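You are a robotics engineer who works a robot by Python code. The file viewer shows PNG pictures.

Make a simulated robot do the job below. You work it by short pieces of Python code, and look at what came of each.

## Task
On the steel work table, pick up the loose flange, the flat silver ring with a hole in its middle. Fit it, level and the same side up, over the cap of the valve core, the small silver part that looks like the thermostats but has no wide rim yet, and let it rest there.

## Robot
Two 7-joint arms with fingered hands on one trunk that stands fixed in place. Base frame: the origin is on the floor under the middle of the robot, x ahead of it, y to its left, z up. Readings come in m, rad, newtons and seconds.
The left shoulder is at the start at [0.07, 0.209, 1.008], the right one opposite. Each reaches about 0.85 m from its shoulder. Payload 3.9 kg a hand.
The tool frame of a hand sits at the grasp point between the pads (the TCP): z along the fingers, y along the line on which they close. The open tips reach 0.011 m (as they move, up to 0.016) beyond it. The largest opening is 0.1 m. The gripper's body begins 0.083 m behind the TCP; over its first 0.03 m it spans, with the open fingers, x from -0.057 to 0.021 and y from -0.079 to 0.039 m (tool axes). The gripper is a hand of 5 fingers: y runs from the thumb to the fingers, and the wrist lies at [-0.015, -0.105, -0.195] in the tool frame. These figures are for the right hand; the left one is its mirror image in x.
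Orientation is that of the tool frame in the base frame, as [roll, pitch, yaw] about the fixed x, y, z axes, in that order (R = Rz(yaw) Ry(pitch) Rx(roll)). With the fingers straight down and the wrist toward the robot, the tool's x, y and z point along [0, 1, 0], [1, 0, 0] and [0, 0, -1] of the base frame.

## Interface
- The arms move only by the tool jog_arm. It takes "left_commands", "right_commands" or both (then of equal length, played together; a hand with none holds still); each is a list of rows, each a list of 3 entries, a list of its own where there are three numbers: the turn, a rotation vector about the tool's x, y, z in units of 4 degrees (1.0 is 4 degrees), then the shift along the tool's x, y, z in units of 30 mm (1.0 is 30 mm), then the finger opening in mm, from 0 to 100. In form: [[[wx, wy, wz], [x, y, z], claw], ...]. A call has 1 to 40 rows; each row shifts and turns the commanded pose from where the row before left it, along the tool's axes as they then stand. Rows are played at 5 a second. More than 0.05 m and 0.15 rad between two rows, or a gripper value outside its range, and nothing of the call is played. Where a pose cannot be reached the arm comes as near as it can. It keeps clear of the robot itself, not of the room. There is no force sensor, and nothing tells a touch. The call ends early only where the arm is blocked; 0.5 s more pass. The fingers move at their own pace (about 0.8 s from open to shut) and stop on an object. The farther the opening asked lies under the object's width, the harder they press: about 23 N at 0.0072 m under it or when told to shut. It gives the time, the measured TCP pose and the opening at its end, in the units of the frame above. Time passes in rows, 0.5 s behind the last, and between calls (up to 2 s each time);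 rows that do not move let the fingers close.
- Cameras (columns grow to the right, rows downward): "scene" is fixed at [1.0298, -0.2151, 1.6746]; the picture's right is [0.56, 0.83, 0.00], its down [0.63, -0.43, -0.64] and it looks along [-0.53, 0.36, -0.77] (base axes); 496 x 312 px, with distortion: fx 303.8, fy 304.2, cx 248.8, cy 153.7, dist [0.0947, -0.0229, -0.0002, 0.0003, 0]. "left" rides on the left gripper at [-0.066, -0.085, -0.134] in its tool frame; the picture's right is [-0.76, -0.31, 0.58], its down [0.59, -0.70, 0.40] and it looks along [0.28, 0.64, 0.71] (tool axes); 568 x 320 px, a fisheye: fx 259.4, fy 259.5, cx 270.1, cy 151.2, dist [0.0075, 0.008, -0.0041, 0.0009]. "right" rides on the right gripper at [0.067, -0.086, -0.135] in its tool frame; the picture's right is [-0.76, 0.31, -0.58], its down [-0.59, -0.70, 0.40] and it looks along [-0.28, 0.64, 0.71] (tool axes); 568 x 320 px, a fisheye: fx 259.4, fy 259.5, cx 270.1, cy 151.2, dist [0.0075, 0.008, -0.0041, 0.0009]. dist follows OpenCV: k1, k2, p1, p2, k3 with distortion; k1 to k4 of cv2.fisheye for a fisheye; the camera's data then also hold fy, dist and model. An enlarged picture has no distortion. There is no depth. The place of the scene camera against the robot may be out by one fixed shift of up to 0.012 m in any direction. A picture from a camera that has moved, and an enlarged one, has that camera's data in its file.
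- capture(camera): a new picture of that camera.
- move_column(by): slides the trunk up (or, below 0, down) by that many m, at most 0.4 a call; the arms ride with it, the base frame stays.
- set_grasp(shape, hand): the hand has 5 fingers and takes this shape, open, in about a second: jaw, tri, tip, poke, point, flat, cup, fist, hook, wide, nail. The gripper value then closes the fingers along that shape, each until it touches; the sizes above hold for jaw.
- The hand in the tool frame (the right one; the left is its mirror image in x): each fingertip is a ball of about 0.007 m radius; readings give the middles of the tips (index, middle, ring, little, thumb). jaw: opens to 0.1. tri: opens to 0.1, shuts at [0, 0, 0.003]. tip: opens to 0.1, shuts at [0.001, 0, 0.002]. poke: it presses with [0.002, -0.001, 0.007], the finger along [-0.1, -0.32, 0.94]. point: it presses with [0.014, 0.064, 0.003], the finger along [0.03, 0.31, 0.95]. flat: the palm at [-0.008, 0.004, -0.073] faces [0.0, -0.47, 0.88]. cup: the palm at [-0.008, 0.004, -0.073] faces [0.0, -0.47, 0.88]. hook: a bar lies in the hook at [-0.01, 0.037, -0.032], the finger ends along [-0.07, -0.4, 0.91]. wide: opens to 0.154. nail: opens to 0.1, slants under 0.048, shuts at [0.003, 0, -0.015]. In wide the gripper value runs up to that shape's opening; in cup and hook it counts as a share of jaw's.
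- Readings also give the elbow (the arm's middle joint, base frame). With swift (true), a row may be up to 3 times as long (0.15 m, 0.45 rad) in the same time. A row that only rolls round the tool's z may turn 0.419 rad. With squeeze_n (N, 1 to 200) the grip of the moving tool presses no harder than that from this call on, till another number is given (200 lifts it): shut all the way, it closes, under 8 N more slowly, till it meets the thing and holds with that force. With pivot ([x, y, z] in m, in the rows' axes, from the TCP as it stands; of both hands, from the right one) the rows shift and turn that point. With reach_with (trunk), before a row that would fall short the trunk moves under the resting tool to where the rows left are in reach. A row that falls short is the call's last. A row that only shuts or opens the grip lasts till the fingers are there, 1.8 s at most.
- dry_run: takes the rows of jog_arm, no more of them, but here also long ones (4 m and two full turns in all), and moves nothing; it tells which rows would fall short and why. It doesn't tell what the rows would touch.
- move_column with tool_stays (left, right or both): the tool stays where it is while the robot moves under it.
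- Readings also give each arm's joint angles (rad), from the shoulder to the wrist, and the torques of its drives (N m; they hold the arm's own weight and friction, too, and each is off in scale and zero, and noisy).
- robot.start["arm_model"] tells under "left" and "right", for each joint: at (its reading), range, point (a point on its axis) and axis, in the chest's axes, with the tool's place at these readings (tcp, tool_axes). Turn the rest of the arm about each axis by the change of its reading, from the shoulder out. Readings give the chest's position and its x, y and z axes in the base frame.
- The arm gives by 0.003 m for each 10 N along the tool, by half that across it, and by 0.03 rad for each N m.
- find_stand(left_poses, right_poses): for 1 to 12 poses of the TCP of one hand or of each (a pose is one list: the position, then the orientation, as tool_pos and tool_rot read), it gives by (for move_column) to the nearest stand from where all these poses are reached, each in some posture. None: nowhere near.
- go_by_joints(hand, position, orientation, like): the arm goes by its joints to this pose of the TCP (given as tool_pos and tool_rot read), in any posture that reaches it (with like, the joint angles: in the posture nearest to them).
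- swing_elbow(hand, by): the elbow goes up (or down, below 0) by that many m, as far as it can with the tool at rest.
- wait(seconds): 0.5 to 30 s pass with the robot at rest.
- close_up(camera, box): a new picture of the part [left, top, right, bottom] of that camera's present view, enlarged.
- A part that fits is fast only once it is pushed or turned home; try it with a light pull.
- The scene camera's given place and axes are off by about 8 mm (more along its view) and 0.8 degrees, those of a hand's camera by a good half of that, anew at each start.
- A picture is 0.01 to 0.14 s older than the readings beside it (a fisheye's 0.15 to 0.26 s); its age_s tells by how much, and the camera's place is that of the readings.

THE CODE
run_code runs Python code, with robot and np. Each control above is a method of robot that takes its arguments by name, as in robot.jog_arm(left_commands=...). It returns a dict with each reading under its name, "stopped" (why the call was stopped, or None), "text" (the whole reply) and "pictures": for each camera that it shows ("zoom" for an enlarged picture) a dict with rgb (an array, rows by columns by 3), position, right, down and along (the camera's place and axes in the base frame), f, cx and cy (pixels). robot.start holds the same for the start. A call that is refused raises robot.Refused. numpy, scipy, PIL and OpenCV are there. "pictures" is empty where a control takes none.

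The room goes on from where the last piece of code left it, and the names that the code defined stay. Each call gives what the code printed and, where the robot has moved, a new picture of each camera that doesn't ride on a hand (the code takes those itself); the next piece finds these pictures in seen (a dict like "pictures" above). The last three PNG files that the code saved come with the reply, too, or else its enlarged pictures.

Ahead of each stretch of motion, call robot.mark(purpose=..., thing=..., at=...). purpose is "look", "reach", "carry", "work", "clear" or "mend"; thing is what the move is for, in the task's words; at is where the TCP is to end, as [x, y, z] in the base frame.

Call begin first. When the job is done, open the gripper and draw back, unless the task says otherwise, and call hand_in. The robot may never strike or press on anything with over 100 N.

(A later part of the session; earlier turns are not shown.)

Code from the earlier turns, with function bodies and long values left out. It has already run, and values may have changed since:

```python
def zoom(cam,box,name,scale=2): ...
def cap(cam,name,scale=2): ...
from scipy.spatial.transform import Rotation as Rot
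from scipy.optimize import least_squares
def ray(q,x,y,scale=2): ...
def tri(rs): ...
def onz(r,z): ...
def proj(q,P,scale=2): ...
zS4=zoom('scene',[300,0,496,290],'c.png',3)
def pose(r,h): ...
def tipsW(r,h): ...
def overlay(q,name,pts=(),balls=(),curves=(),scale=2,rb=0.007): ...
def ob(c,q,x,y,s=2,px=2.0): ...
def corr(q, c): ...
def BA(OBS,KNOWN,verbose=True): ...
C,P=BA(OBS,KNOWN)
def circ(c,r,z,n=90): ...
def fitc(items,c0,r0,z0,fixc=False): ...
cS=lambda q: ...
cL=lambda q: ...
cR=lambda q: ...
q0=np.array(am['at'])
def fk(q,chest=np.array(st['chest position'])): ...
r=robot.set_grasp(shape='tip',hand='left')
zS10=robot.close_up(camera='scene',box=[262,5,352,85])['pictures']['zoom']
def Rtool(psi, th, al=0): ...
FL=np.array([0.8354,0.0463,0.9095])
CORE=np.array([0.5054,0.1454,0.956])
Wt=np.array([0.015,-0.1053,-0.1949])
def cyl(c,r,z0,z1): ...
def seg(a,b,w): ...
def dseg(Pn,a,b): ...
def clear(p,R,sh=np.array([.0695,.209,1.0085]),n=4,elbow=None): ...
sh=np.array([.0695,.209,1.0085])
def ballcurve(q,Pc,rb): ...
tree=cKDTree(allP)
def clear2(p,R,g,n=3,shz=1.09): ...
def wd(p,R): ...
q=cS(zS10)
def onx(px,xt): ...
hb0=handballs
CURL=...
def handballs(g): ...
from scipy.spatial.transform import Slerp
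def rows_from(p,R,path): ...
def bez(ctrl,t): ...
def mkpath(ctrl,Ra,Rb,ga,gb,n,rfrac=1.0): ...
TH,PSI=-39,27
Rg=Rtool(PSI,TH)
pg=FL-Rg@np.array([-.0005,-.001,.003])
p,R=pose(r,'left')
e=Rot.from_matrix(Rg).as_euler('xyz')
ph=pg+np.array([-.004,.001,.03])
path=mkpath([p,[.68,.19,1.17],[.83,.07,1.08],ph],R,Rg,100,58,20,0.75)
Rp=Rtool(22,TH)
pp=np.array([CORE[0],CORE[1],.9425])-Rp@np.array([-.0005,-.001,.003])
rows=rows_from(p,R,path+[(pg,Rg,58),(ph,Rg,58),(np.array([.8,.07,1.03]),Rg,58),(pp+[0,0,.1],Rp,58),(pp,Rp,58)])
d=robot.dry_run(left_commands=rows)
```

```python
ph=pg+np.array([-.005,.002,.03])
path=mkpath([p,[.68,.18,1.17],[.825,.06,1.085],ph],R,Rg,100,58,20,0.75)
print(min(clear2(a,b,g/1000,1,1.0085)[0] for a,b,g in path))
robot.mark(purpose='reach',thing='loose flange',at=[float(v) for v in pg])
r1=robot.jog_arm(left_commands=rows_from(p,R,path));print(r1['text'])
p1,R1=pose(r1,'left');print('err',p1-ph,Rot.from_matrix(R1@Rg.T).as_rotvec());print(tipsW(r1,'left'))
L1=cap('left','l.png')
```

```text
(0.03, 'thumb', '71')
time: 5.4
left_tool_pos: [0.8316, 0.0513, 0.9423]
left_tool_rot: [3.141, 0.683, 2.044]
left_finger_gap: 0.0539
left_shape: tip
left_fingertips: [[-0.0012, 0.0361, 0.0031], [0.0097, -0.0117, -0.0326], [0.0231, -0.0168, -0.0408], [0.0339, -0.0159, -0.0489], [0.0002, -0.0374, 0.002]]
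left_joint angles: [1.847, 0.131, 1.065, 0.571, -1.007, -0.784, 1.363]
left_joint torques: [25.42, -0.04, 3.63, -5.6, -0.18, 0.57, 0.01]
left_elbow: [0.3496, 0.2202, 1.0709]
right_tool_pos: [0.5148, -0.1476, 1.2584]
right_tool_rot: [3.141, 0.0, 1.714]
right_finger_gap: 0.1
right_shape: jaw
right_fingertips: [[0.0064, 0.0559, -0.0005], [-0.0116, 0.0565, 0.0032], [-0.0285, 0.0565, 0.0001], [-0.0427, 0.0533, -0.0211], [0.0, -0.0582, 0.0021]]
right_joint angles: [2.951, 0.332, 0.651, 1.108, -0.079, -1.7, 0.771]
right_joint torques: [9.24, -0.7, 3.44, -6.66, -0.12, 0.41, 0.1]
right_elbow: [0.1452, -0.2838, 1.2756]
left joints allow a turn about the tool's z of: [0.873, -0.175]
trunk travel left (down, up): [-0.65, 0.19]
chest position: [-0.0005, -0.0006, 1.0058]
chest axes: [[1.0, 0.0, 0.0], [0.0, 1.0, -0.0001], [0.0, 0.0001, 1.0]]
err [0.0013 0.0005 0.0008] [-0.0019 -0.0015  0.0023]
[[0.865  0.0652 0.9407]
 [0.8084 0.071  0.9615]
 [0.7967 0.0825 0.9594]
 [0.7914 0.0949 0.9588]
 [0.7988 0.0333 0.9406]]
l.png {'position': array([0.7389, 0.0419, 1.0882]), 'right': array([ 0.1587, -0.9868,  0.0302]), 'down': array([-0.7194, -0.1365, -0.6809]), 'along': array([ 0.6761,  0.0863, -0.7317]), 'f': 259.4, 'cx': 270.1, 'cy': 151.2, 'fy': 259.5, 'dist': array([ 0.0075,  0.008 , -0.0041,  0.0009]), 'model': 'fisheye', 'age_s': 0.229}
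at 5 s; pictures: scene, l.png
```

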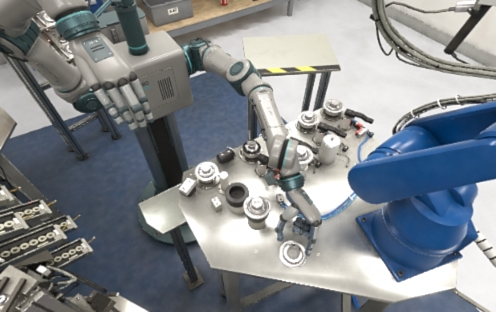

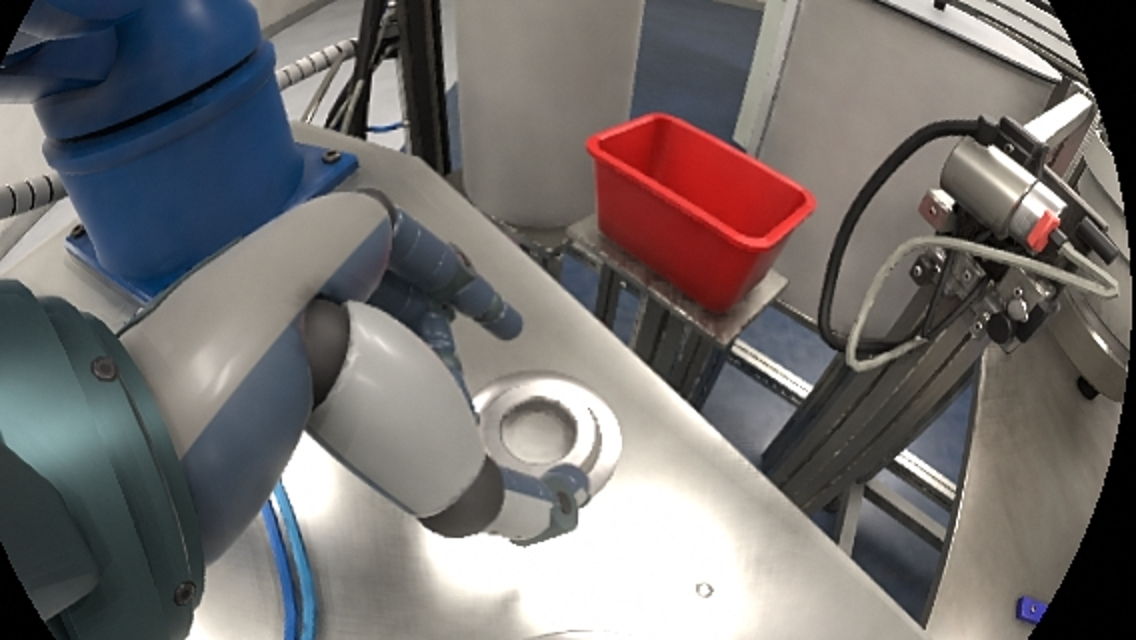

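```python
def flcurves(c,z0=0.9): return [circ(c,.0163,z0+.0084),circ(c,.0231,z0+.0084),circ(c,.0267,z0+.0025),circ(c,.035,z0+.001)]
def cu(cam,box): return robot.close_up(camera=cam,box=box)['pictures']['zoom']
hL=cu('left',[215,140,325,275]);hS=cu('scene',[255,220,335,272]);hR=cu('right',[150,55,215,110])
t1=tipsW(r1,'left')
overlay(cL(hL),'a.png',balls=t1[[0,4]],curves=flcurves(FL))
overlay(cS(hS),'b.png',balls=t1,curves=flcurves(FL))
overlay(cR(hR),'c.png',balls=t1[[0,4]],curves=flcurves(FL))
```

```text
at 5 s; pictures: a.png, b.png, c.png
```

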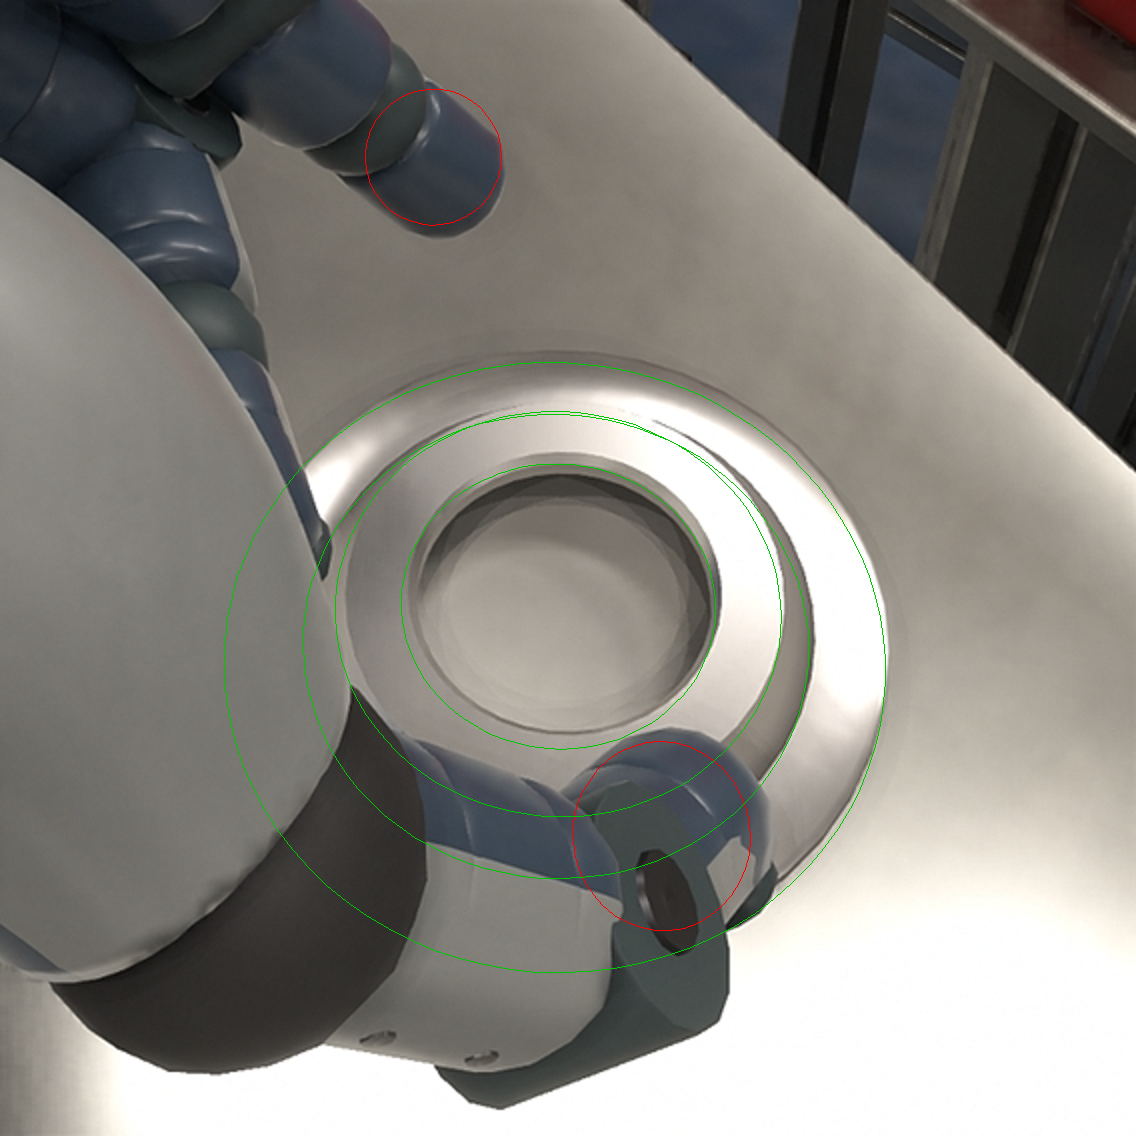

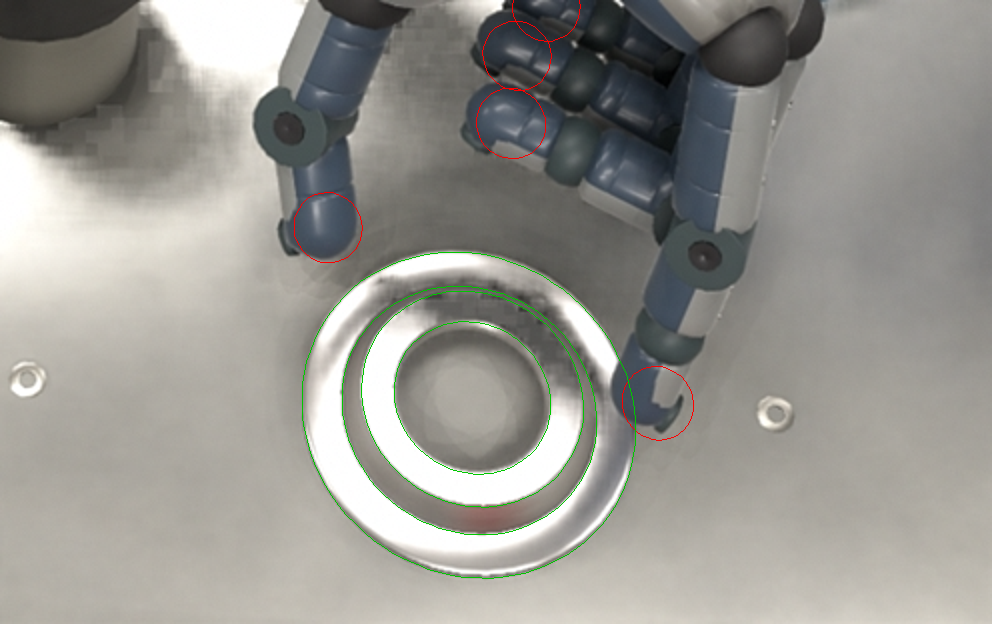

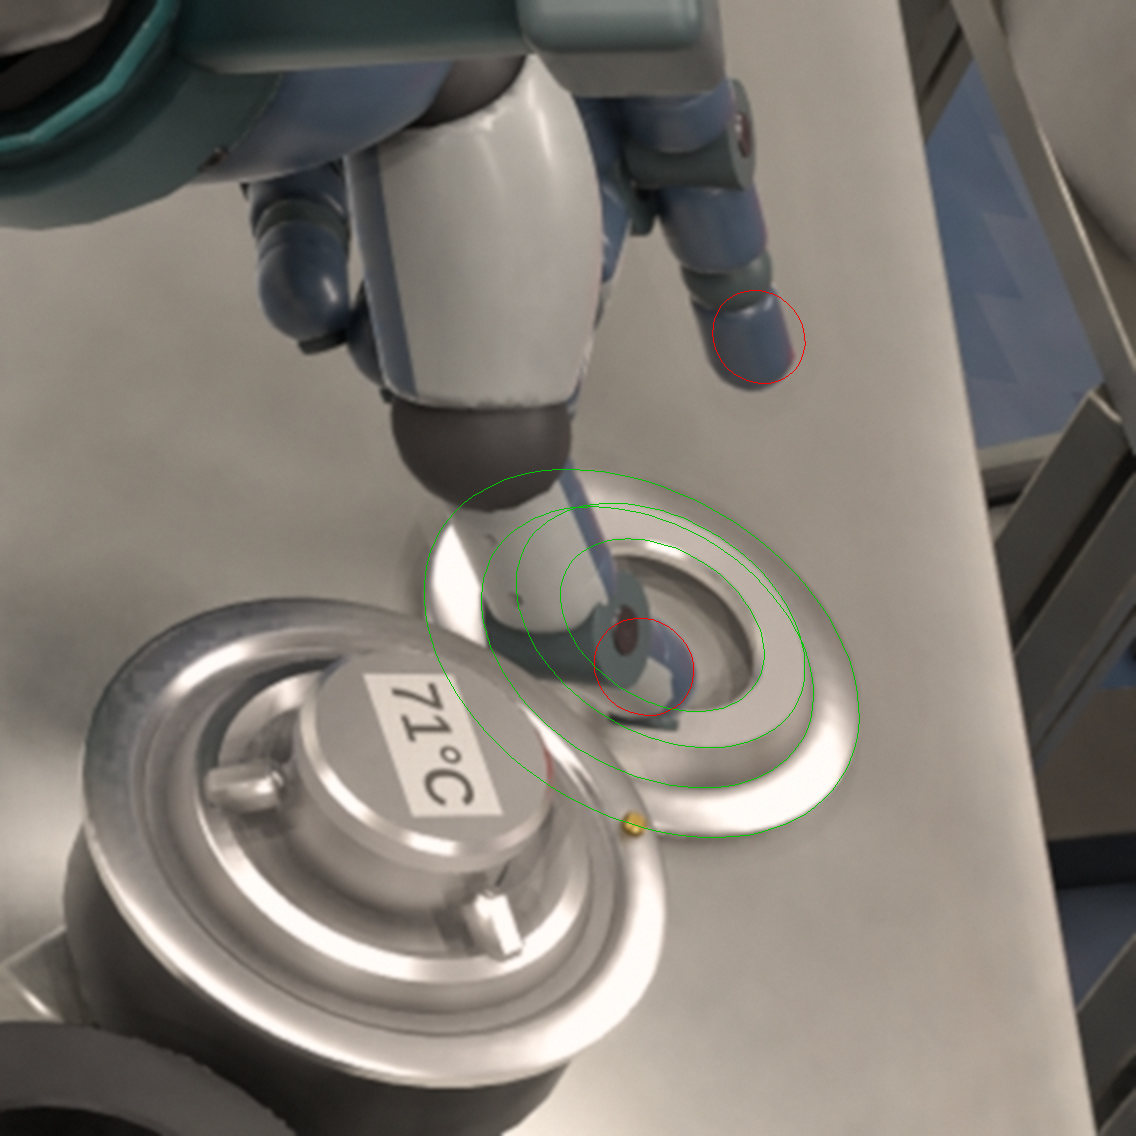

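```python
ti,e1=tri([ray(cL(hL),436,170),ray(cS(hS),646,395),ray(cR(hR),750,345)])
tt,e2=tri([ray(cL(hL),674,826),ray(cS(hS),323,224),ray(cR(hR),645,668)])
print(ti,e1,ti-t1[0]);print(tt,e2,tt-t1[4])
holeL=[(409,590),(721,592),(562,453),(565,735)]
print(fitc([(cL(hL),holeL),(cS(hS),[(394,391),(551,404),(467,322),(480,473)])],FL[:2],.0163,.9084))
print([onz(ray(cL(hL),*x),.9084) for x in holeL])
print(tri([ray(cL(hL),436,170),ray(cS(hS),646,395)]),tri([ray(cL(hL),674,826),ray(cS(hS),323,224)]))
L1c=cL(L1)
print('screw2',tri([ray(L1c,704,590),ray(cS(hS),27,380)]),'bb2',tri([ray(L1c,332,157),ray(cS(zS4),1152,877,3)]),P['screw2'],P['bb2'])
```

```text
[0.8625 0.0645 0.941 ] [0.0004, 0.0003, 0.0005] [-0.0025 -0.0007  0.0003]
[0.7983 0.0325 0.9421] [0.0007, 0.0002, 0.0006] [-0.0005 -0.0007  0.0015]
(array([0.0162, 0.9104, 0.8358, 0.0457]), np.float64(0.09))
[array([0.8337, 0.0618, 0.9084]), array([0.8391, 0.0297, 0.9084]), array([0.8529, 0.0488, 0.9084]), array([0.8208, 0.0433, 0.9084])]
(array([0.8626, 0.0642, 0.9414]), [0.0002, 0.0002]) (array([0.7985, 0.0322, 0.9432]), [0.0002, 0.0002])
screw2 (array([ 0.7788, -0.0265,  0.9016]), [0.0009, 0.0009]) bb2 (array([1.0109, 0.2217, 0.9163]), [0.0003, 0.0003]) [ 0.7776 -0.0268  0.9005] [1.0107 0.2233 0.9156]
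at 5 s; pictures: none, as the robot has not moved
```

```python
def relrows(Rn,deltas,g):
    gs=g if hasattr(g,'__len__') else [g]*len(deltas)
    return [[[0,0,0],[round(float(v),4) for v in Rn.T@np.array(d)/0.03],float(gg)] for d,gg in zip(deltas,gs)]
dl=[[.0015,-.0008,-.005],[.002,-.001,-.009],[.0012,-.0007,-.008],[0,0,-.0055],[0,0,-.003]]
r2=robot.jog_arm(left_commands=relrows(R1,dl,58));print(r2['text'])
p2,R2=pose(r2,'left');t2=tipsW(r2,'left');print(p2-p1,t2)
gL=cu('left',[215,130,325,265]);gS=cu('scene',[255,220,335,272]);gR=cu('right',[150,55,215,110])
overlay(cL(gL),'a.png',balls=t2[[0,4]],curves=flcurves(FL))
overlay(cS(gS),'b.png',balls=t2[[0,4]])
overlay(cR(gR),'c.png',balls=t2[[0,4]])
```

```text
time: 6.8
left_tool_pos: [0.8361, 0.0488, 0.9133]
left_tool_rot: [3.141, 0.683, 2.044]
left_finger_gap: 0.0539
left_shape: tip
left_fingertips: [[-0.0012, 0.0361, 0.0031], [0.0097, -0.0117, -0.0326], [0.0231, -0.0168, -0.0408], [0.0339, -0.0159, -0.0489], [0.0002, -0.0374, 0.002]]
left_joint angles: [1.792, 0.103, 1.045, 0.529, -1.009, -0.733, 1.339]
left_joint torques: [26.45, 0.81, 3.45, -5.57, -0.16, 0.51, 0.0]
left_elbow: [0.3558, 0.215, 1.0564]
right_tool_pos: [0.5149, -0.1477, 1.2584]
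right_tool_rot: [3.141, 0.0, 1.714]
right_finger_gap: 0.1
right_shape: jaw
right_fingertips: [[0.0064, 0.0559, -0.0005], [-0.0116, 0.0565, 0.0032], [-0.0285, 0.0565, 0.0001], [-0.0427, 0.0533, -0.0211], [0.0, -0.0582, 0.0021]]
right_joint angles: [2.951, 0.332, 0.651, 1.108, -0.079, -1.7, 0.771]
right_joint torques: [9.31, -0.72, 3.5, -6.36, -0.12, 0.41, 0.15]
right_elbow: [0.1452, -0.2838, 1.2756]
left joints allow a turn about the tool's z of: [0.524, -0.175]
trunk travel left (down, up): [-0.65, 0.19]
chest position: [-0.0005, -0.0007, 1.0058]
chest axes: [[1.0, 0.0, -0.0001], [0.0, 1.0, 0.0], [0.0001, 0.0, 1.0]]
[ 0.0045 -0.0025 -0.029 ] [[0.8695 0.0627 0.9117]
 [0.8129 0.0685 0.9325]
 [0.8012 0.08   0.9304]
 [0.7959 0.0924 0.9298]
 [0.8033 0.0308 0.9116]]
at 7 s; pictures: scene, a.png, b.png, c.png
```

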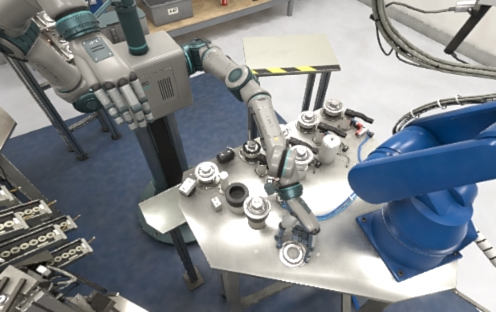

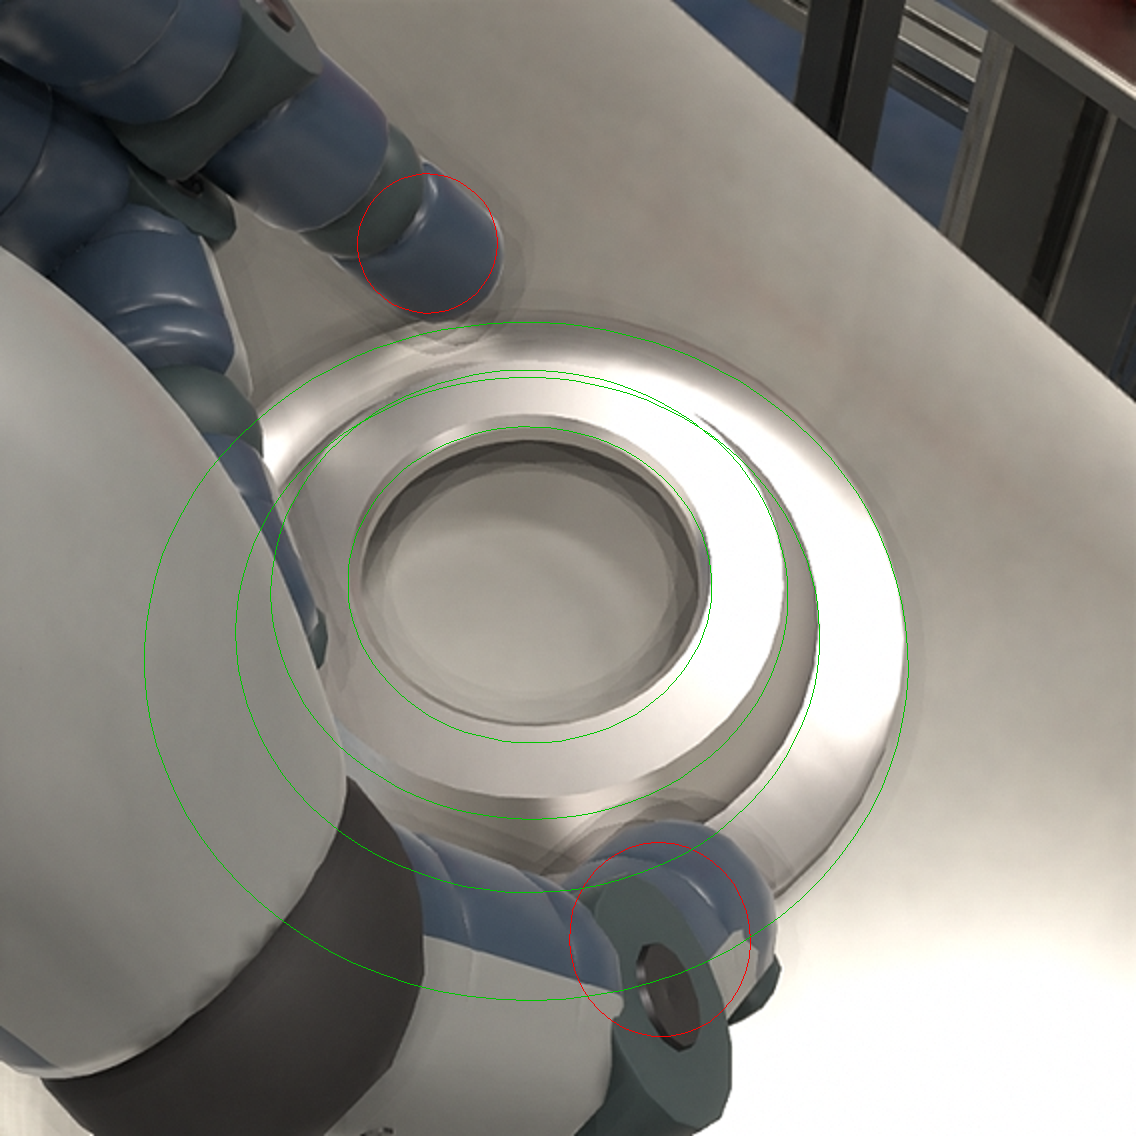

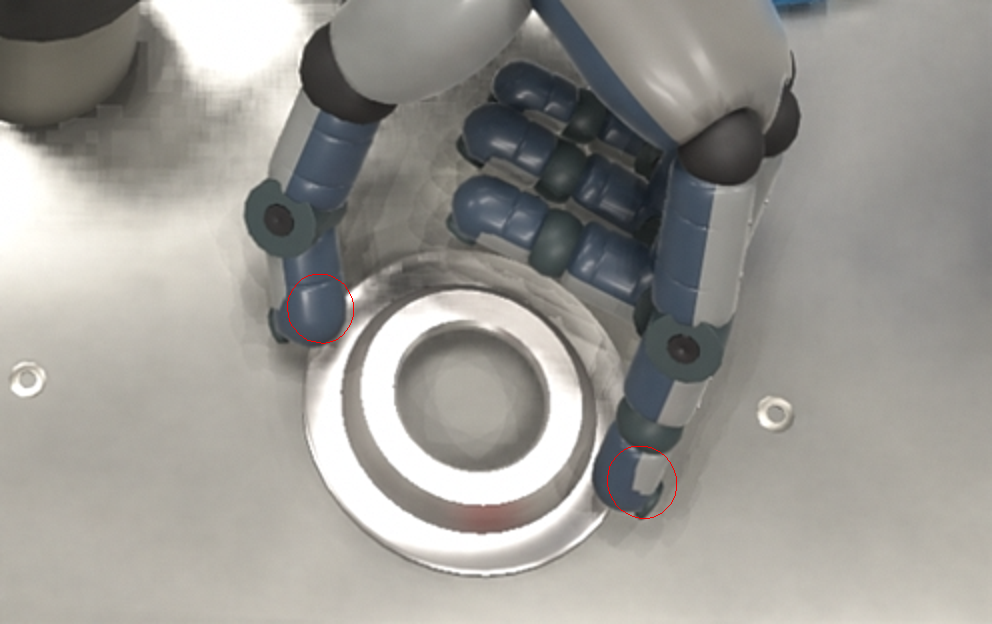

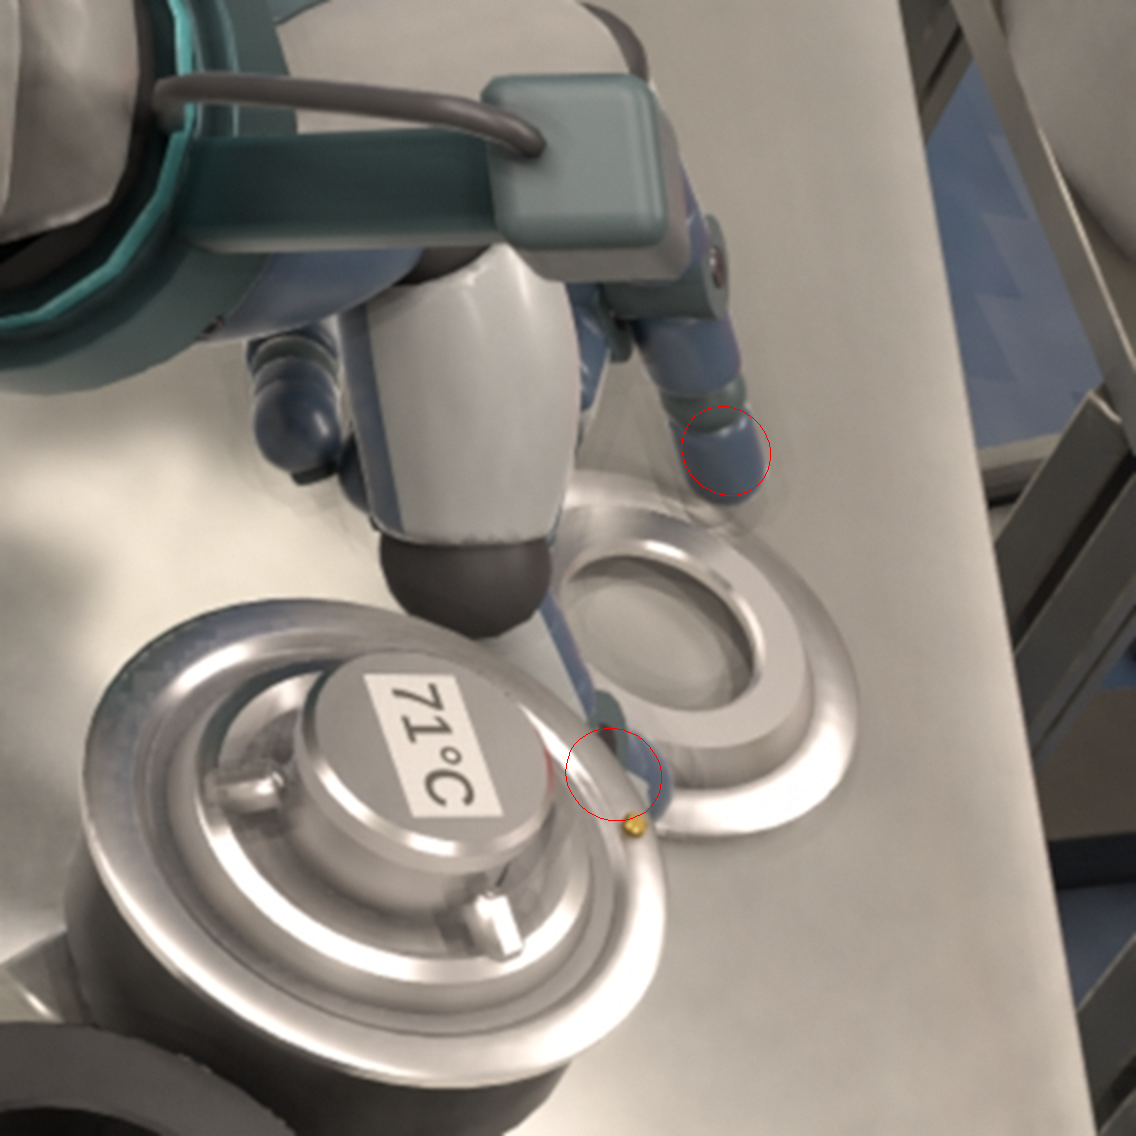

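```python
print(tri([ray(cL(gL),430,252),ray(cS(gS),627,477),ray(cR(gR),721,458)]),tri([ray(cL(gL),430,252),ray(cS(gS),627,477)]))
print(tri([ray(cL(gL),675,922),ray(cS(gS),314,312)]))
holeL2=[(351,575),(709,570),(530,414),(532,725)]
print(fitc([(cL(gL),holeL2),(cS(gS),[(394,391),(551,404),(467,322),(480,473)])],FL[:2],.0163,.9084))
```

```text
(array([0.8672, 0.0616, 0.9124]), [0.0007, 0.0009, 0.0005]) (array([0.8673, 0.0613, 0.9127]), [0.0008, 0.0008])
(array([0.8038, 0.0292, 0.9131]), [0.0006, 0.0006])
(array([0.0161, 0.9101, 0.8358, 0.0461]), np.float64(0.26))
at 7 s; pictures: none, as the robot has not moved
```

```python
rows=relrows(R2,[[0,.0004,-.002],[0,0,0]],58)+[[[0,0,0],[0,0,0],0]]
r3=robot.jog_arm(left_commands=rows,squeeze_n=8);print(r3['text'])
p3,R3=pose(r3,'left');t3=tipsW(r3,'left');print(p3-p2,t3)
kL=cu('left',[215,130,325,265]);kS=cu('scene',[255,220,335,272]);kR=cu('right',[150,55,215,110])
overlay(cL(kL),'a.png',balls=t3[[0,4]],curves=flcurves(FL))
overlay(cS(kS),'b.png',balls=t3[[0,4]],curves=flcurves(FL))
overlay(cR(kR),'c.png',balls=t3[[0,4]])
```

```text
time: 7.9
left_tool_pos: [0.8344, 0.0489, 0.912]
left_tool_rot: [3.139, 0.685, 2.041]
left_finger_gap: 0.0487
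left_shape: tip
left_fingertips: [[0.0, 0.0289, 0.0038], [0.0097, -0.0117, -0.0326], [0.0231, -0.0168, -0.0408], [0.0339, -0.0159, -0.0489], [-0.0011, -0.0349, 0.003]]
left_joint angles: [1.796, 0.112, 1.042, 0.541, -1.012, -0.724, 1.342]
left_joint torques: [23.78, 0.47, 3.02, -4.25, -0.18, 0.25, -0.04]
left_elbow: [0.3545, 0.2146, 1.0601]
right_tool_pos: [0.5153, -0.1477, 1.2578]
right_tool_rot: [3.141, 0.0, 1.714]
right_finger_gap: 0.1
right_shape: jaw
right_fingertips: [[0.0064, 0.0559, -0.0005], [-0.0116, 0.0565, 0.0032], [-0.0285, 0.0565, 0.0001], [-0.0427, 0.0533, -0.0211], [0.0, -0.0582, 0.0021]]
right_joint angles: [2.951, 0.332, 0.651, 1.108, -0.079, -1.7, 0.771]
right_joint torques: [9.08, -0.71, 3.48, -6.36, -0.07, 0.43, 0.14]
right_elbow: [0.1452, -0.2838, 1.2756]
left joints allow a turn about the tool's z of: [0.524, -0.175]
trunk travel left (down, up): [-0.65, 0.19]
chest position: [-0.001, -0.0007, 1.0058]
chest axes: [[1.0, 0.0, 0.0006], [0.0, 1.0, 0.0], [-0.0006, 0.0, 1.0]]
[-0.0017  0.0001 -0.0013] [[0.8612 0.0599 0.9091]
 [0.8112 0.0686 0.9311]
 [0.7995 0.0802 0.9289]
 [0.7942 0.0926 0.9284]
 [0.8046 0.0306 0.9103]]
at 8 s; pictures: scene, a.png, b.png, c.png
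```

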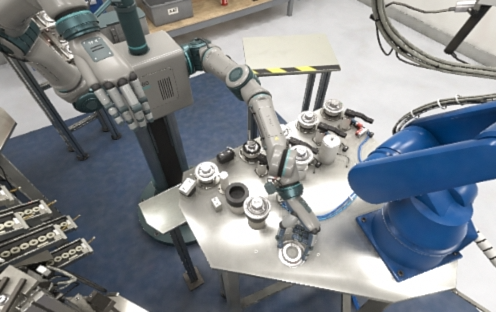

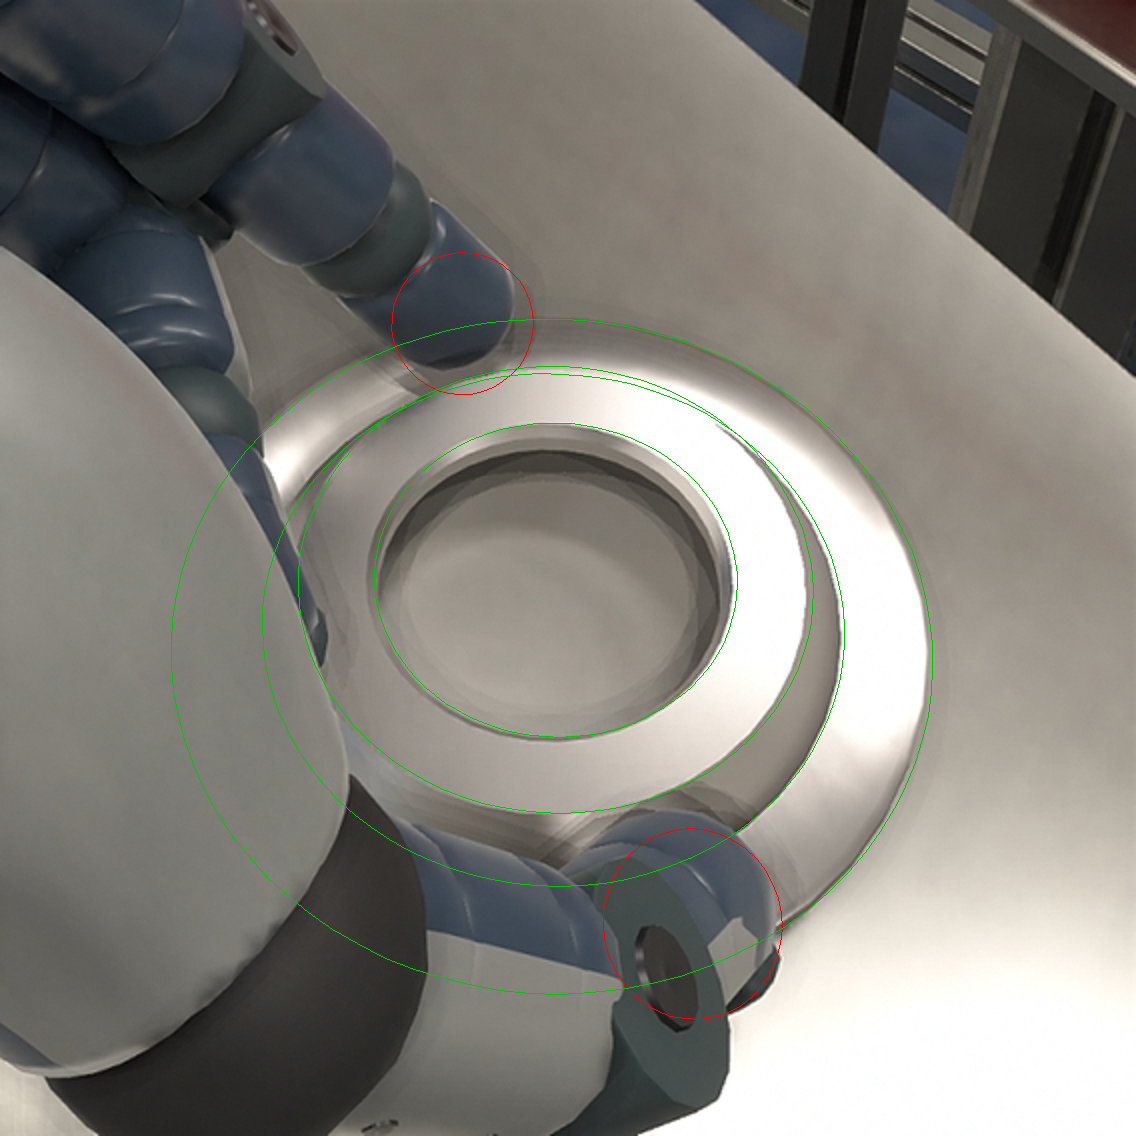

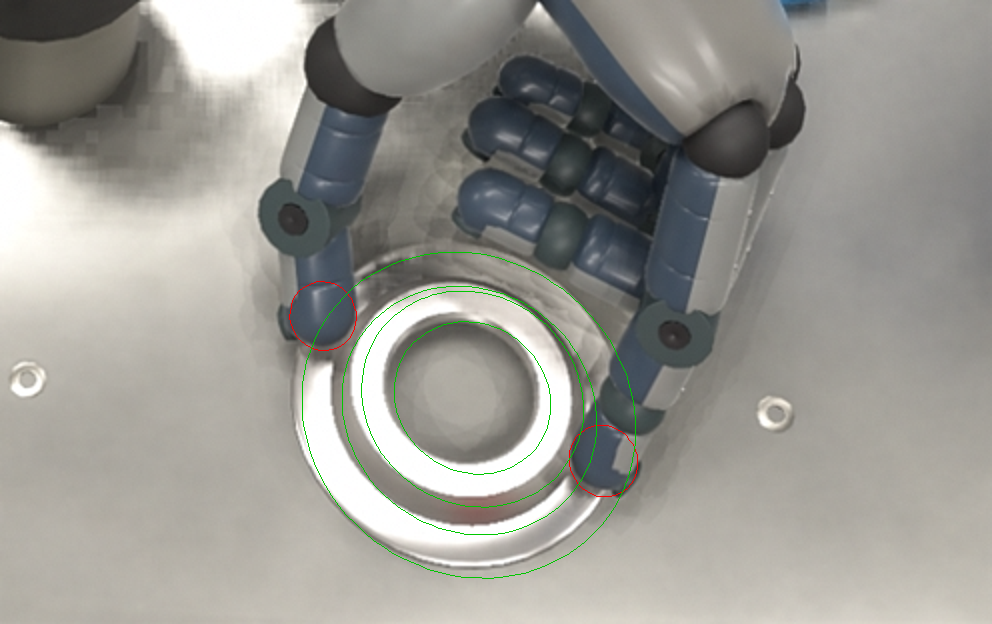

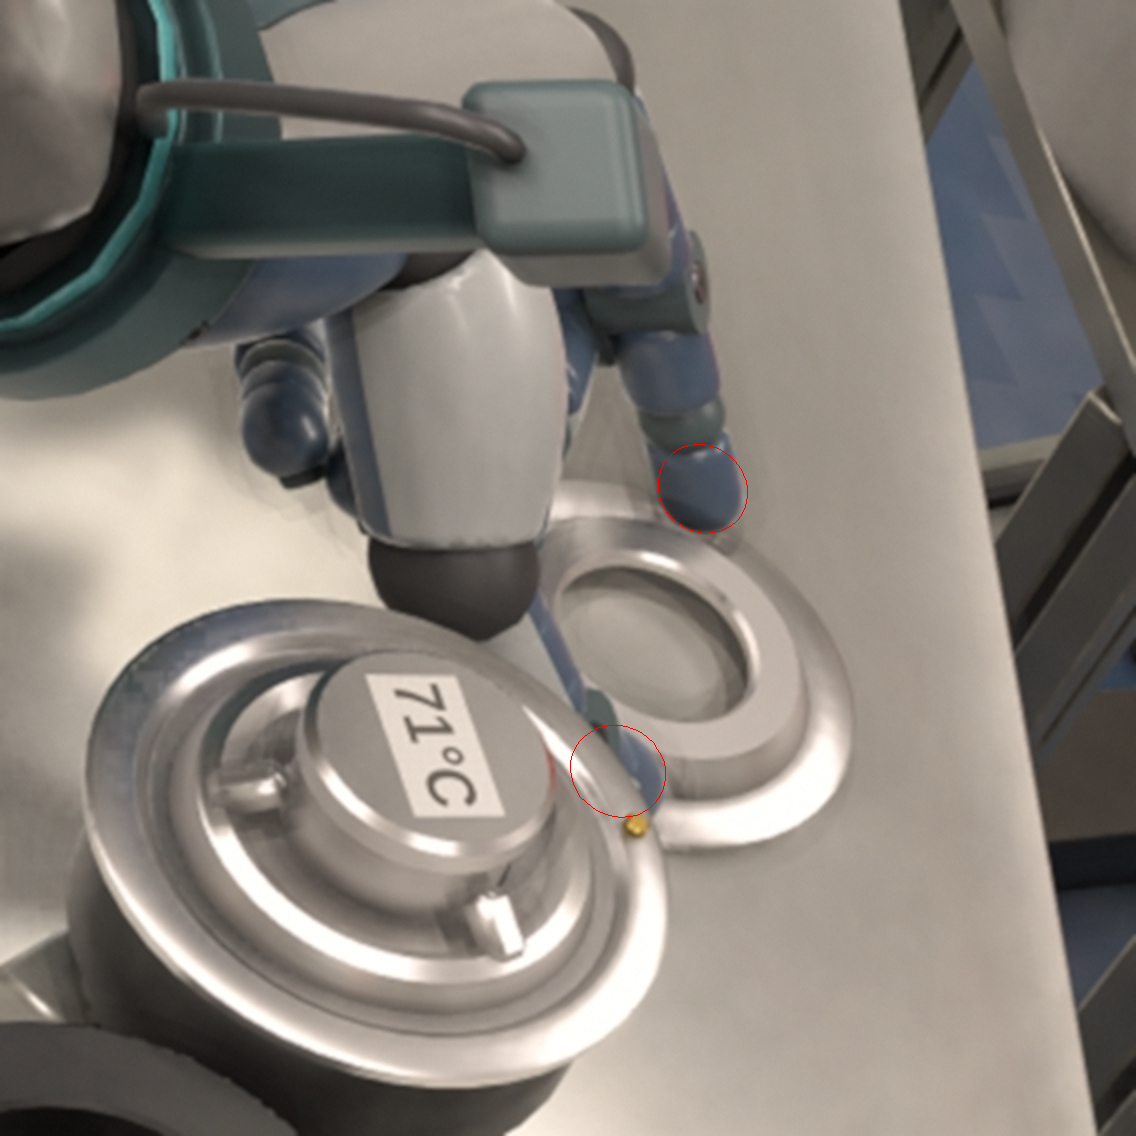

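```python
robot.mark(purpose='carry',thing='loose flange',at=[0.5054,0.1454,0.9445])
dl=[[0,0,.003],[0,0,.005],[-.001,.0005,.007],[-.0015,.0007,.008],[-.0015,.0008,.007]]
r4=robot.jog_arm(left_commands=relrows(R3,dl,0));print(r4['text'])
p4,R4=pose(r4,'left');t4=tipsW(r4,'left');print(p4-p3,t4)
mL=cu('left',[215,130,325,265]);mS=cu('scene',[255,220,335,272]);mR=cu('right',[150,55,215,110])
overlay(cL(mL),'a.png',balls=t4[[0,4]])
overlay(cS(mS),'b.png',balls=t4[[0,4]])
overlay(cR(mR),'c.png',balls=t4[[0,4]])
```

```text
time: 9.4
left_tool_pos: [0.8309, 0.0521, 0.9405]
left_tool_rot: [-3.141, 0.683, 2.043]
left_finger_gap: 0.0193
left_shape: tip
left_fingertips: [[-0.0014, 0.0154, 0.0033], [0.0097, -0.0117, -0.0326], [0.0227, -0.0157, -0.0418], [0.0328, -0.0162, -0.0493], [0.0001, -0.019, 0.003]]
left_joint angles: [1.85, 0.127, 1.038, 0.571, -0.984, -0.771, 1.36]
left_joint torques: [24.98, -0.18, 4.04, -6.12, -0.14, 0.52, -0.05]
left_elbow: [0.3527, 0.2237, 1.068]
right_tool_pos: [0.5158, -0.1477, 1.2576]
right_tool_rot: [3.141, 0.0, 1.714]
right_finger_gap: 0.1
right_shape: jaw
right_fingertips: [[0.0064, 0.0559, -0.0005], [-0.0116, 0.0565, 0.0032], [-0.0285, 0.0565, 0.0001], [-0.0427, 0.0533, -0.0211], [0.0, -0.0582, 0.0021]]
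right_joint angles: [2.951, 0.332, 0.651, 1.108, -0.079, -1.7, 0.771]
right_joint torques: [9.47, -0.65, 3.45, -6.34, -0.11, 0.44, 0.08]
right_elbow: [0.1452, -0.2838, 1.2756]
left joints allow a turn about the tool's z of: [0.873, -0.175]
trunk travel left (down, up): [-0.65, 0.19]
chest position: [-0.0006, -0.0007, 1.0058]
chest axes: [[1.0, 0.0, 0.0001], [0.0, 1.0, -0.0001], [-0.0001, 0.0001, 1.0]]
[-0.0035  0.0032  0.0285] [[0.8461 0.0563 0.9388]
 [0.8077 0.0718 0.9597]
 [0.7969 0.0842 0.9586]
 [0.7908 0.0951 0.958 ]
 [0.8148 0.0418 0.9381]]
at 9 s; pictures: scene, a.png, b.png, c.png
```

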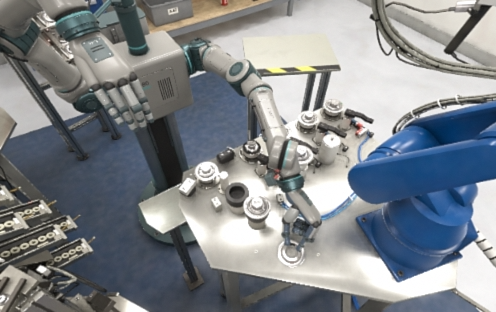

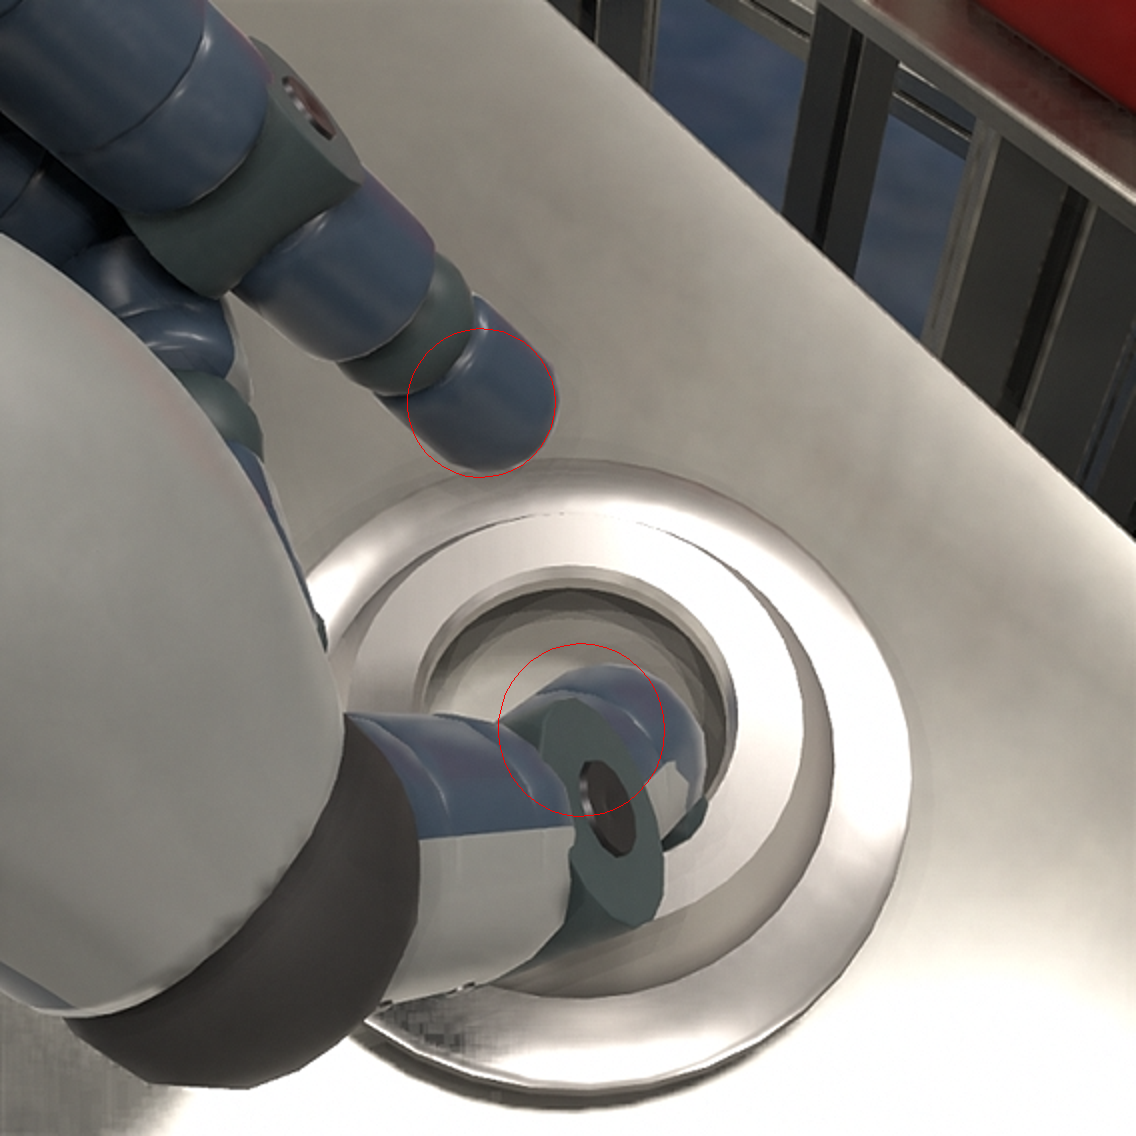

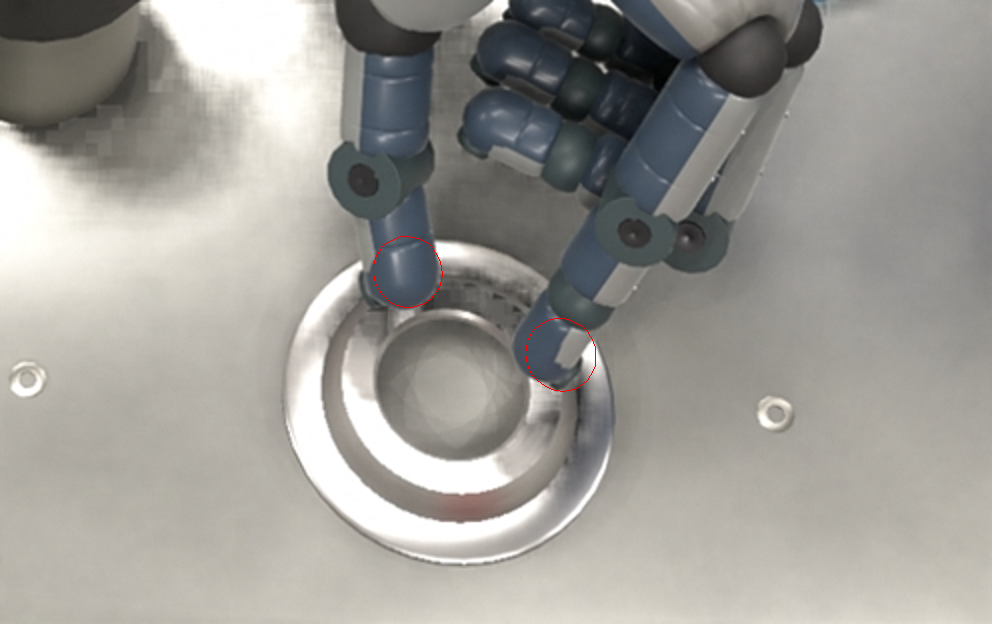

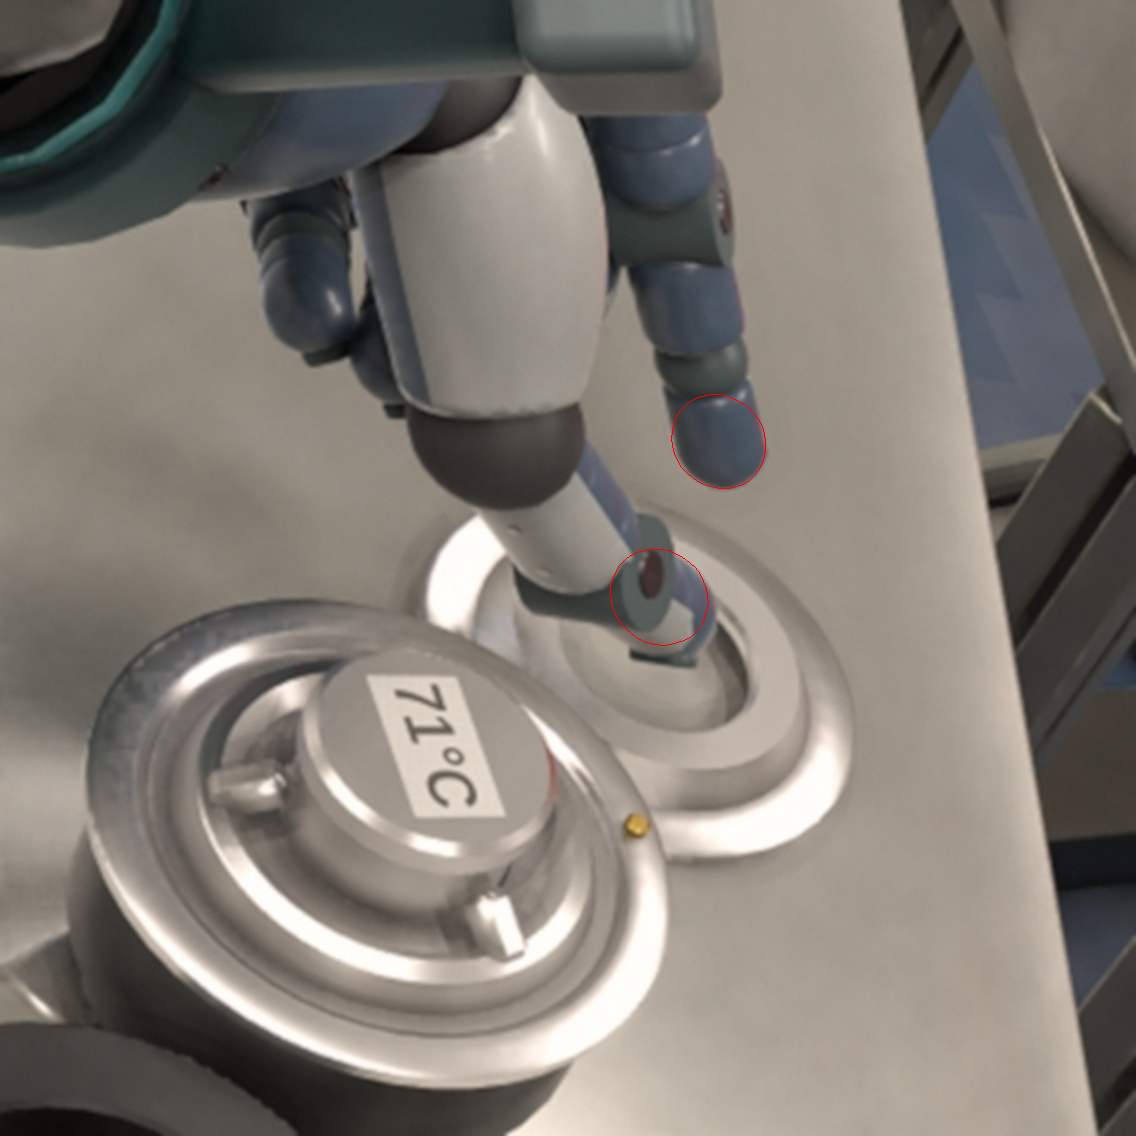

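```python
S_out=[(284,385),(614,420),(463,566),(440,240)]
print(fitc([(cS(mS),S_out),(cR(mR),[(854,730),(715,860)])],FL[:2],.035,.901))
def fitxy(items,rad,z,c0):
    s=least_squares(lambda c:np.array([np.linalg.norm(onz(ray(q,*p),z)[:2]-c)-rad for q,pts in items for p in pts])*1000,c0,x_scale=1e-3);return s.x,np.round(s.fun,2)
print(fitxy([(cS(mS),[(375,380),(445,309),(460,460),(530,398)])],.0163,.9084,FL[:2]))
print(fitxy([(cS(mS),[(342,370),(462,494),(560,425)])],.0231,.9084,FL[:2]))
print(fitxy([(cS(kS),[(385,383),(539,394),(458,313),(470,464)])],.0163,.9084,FL[:2]))
print(fitxy([(cL(mL),[(414,700),(738,712),(572,565)])],.0163,.9101,FL[:2]))
print(fitxy([(cL(kL),[(368,590),(732,585),(548,425),(556,741)])],.0163,.9101,FL[:2]))
print(tri([ray(cL(kL),447,303),ray(cS(kS),601,455),ray(cR(kR),697,487)]),tri([ray(cL(kL),683,908),ray(cS(kS),325,315)]))
c_=robot.capture(camera='scene');print(c_['text'])
```

```text
(array([0.0348, 0.9029, 0.8315, 0.044 ]), np.float64(0.21))
(array([0.8308, 0.0447]), array([-0.08, -0.08, -0.06, -0.08]))
(array([0.831 , 0.0446]), array([ 0.11, -0.03,  0.12]))
(array([0.8326, 0.0458]), array([-0.24, -0.23, -0.09, -0.08]))
(array([0.8319, 0.0439]), array([-0.1, -0.1, -0. ]))
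(array([0.834 , 0.0467]), array([-0.13, -0.13, -0.13, -0.11]))
(array([0.8605, 0.0606, 0.9107]), [0.0016, 0.0008, 0.001]) (array([0.805 , 0.0311, 0.9112]), [0.0004, 0.0004])
taken
at 11 s; pictures: none, as the robot has not moved
```

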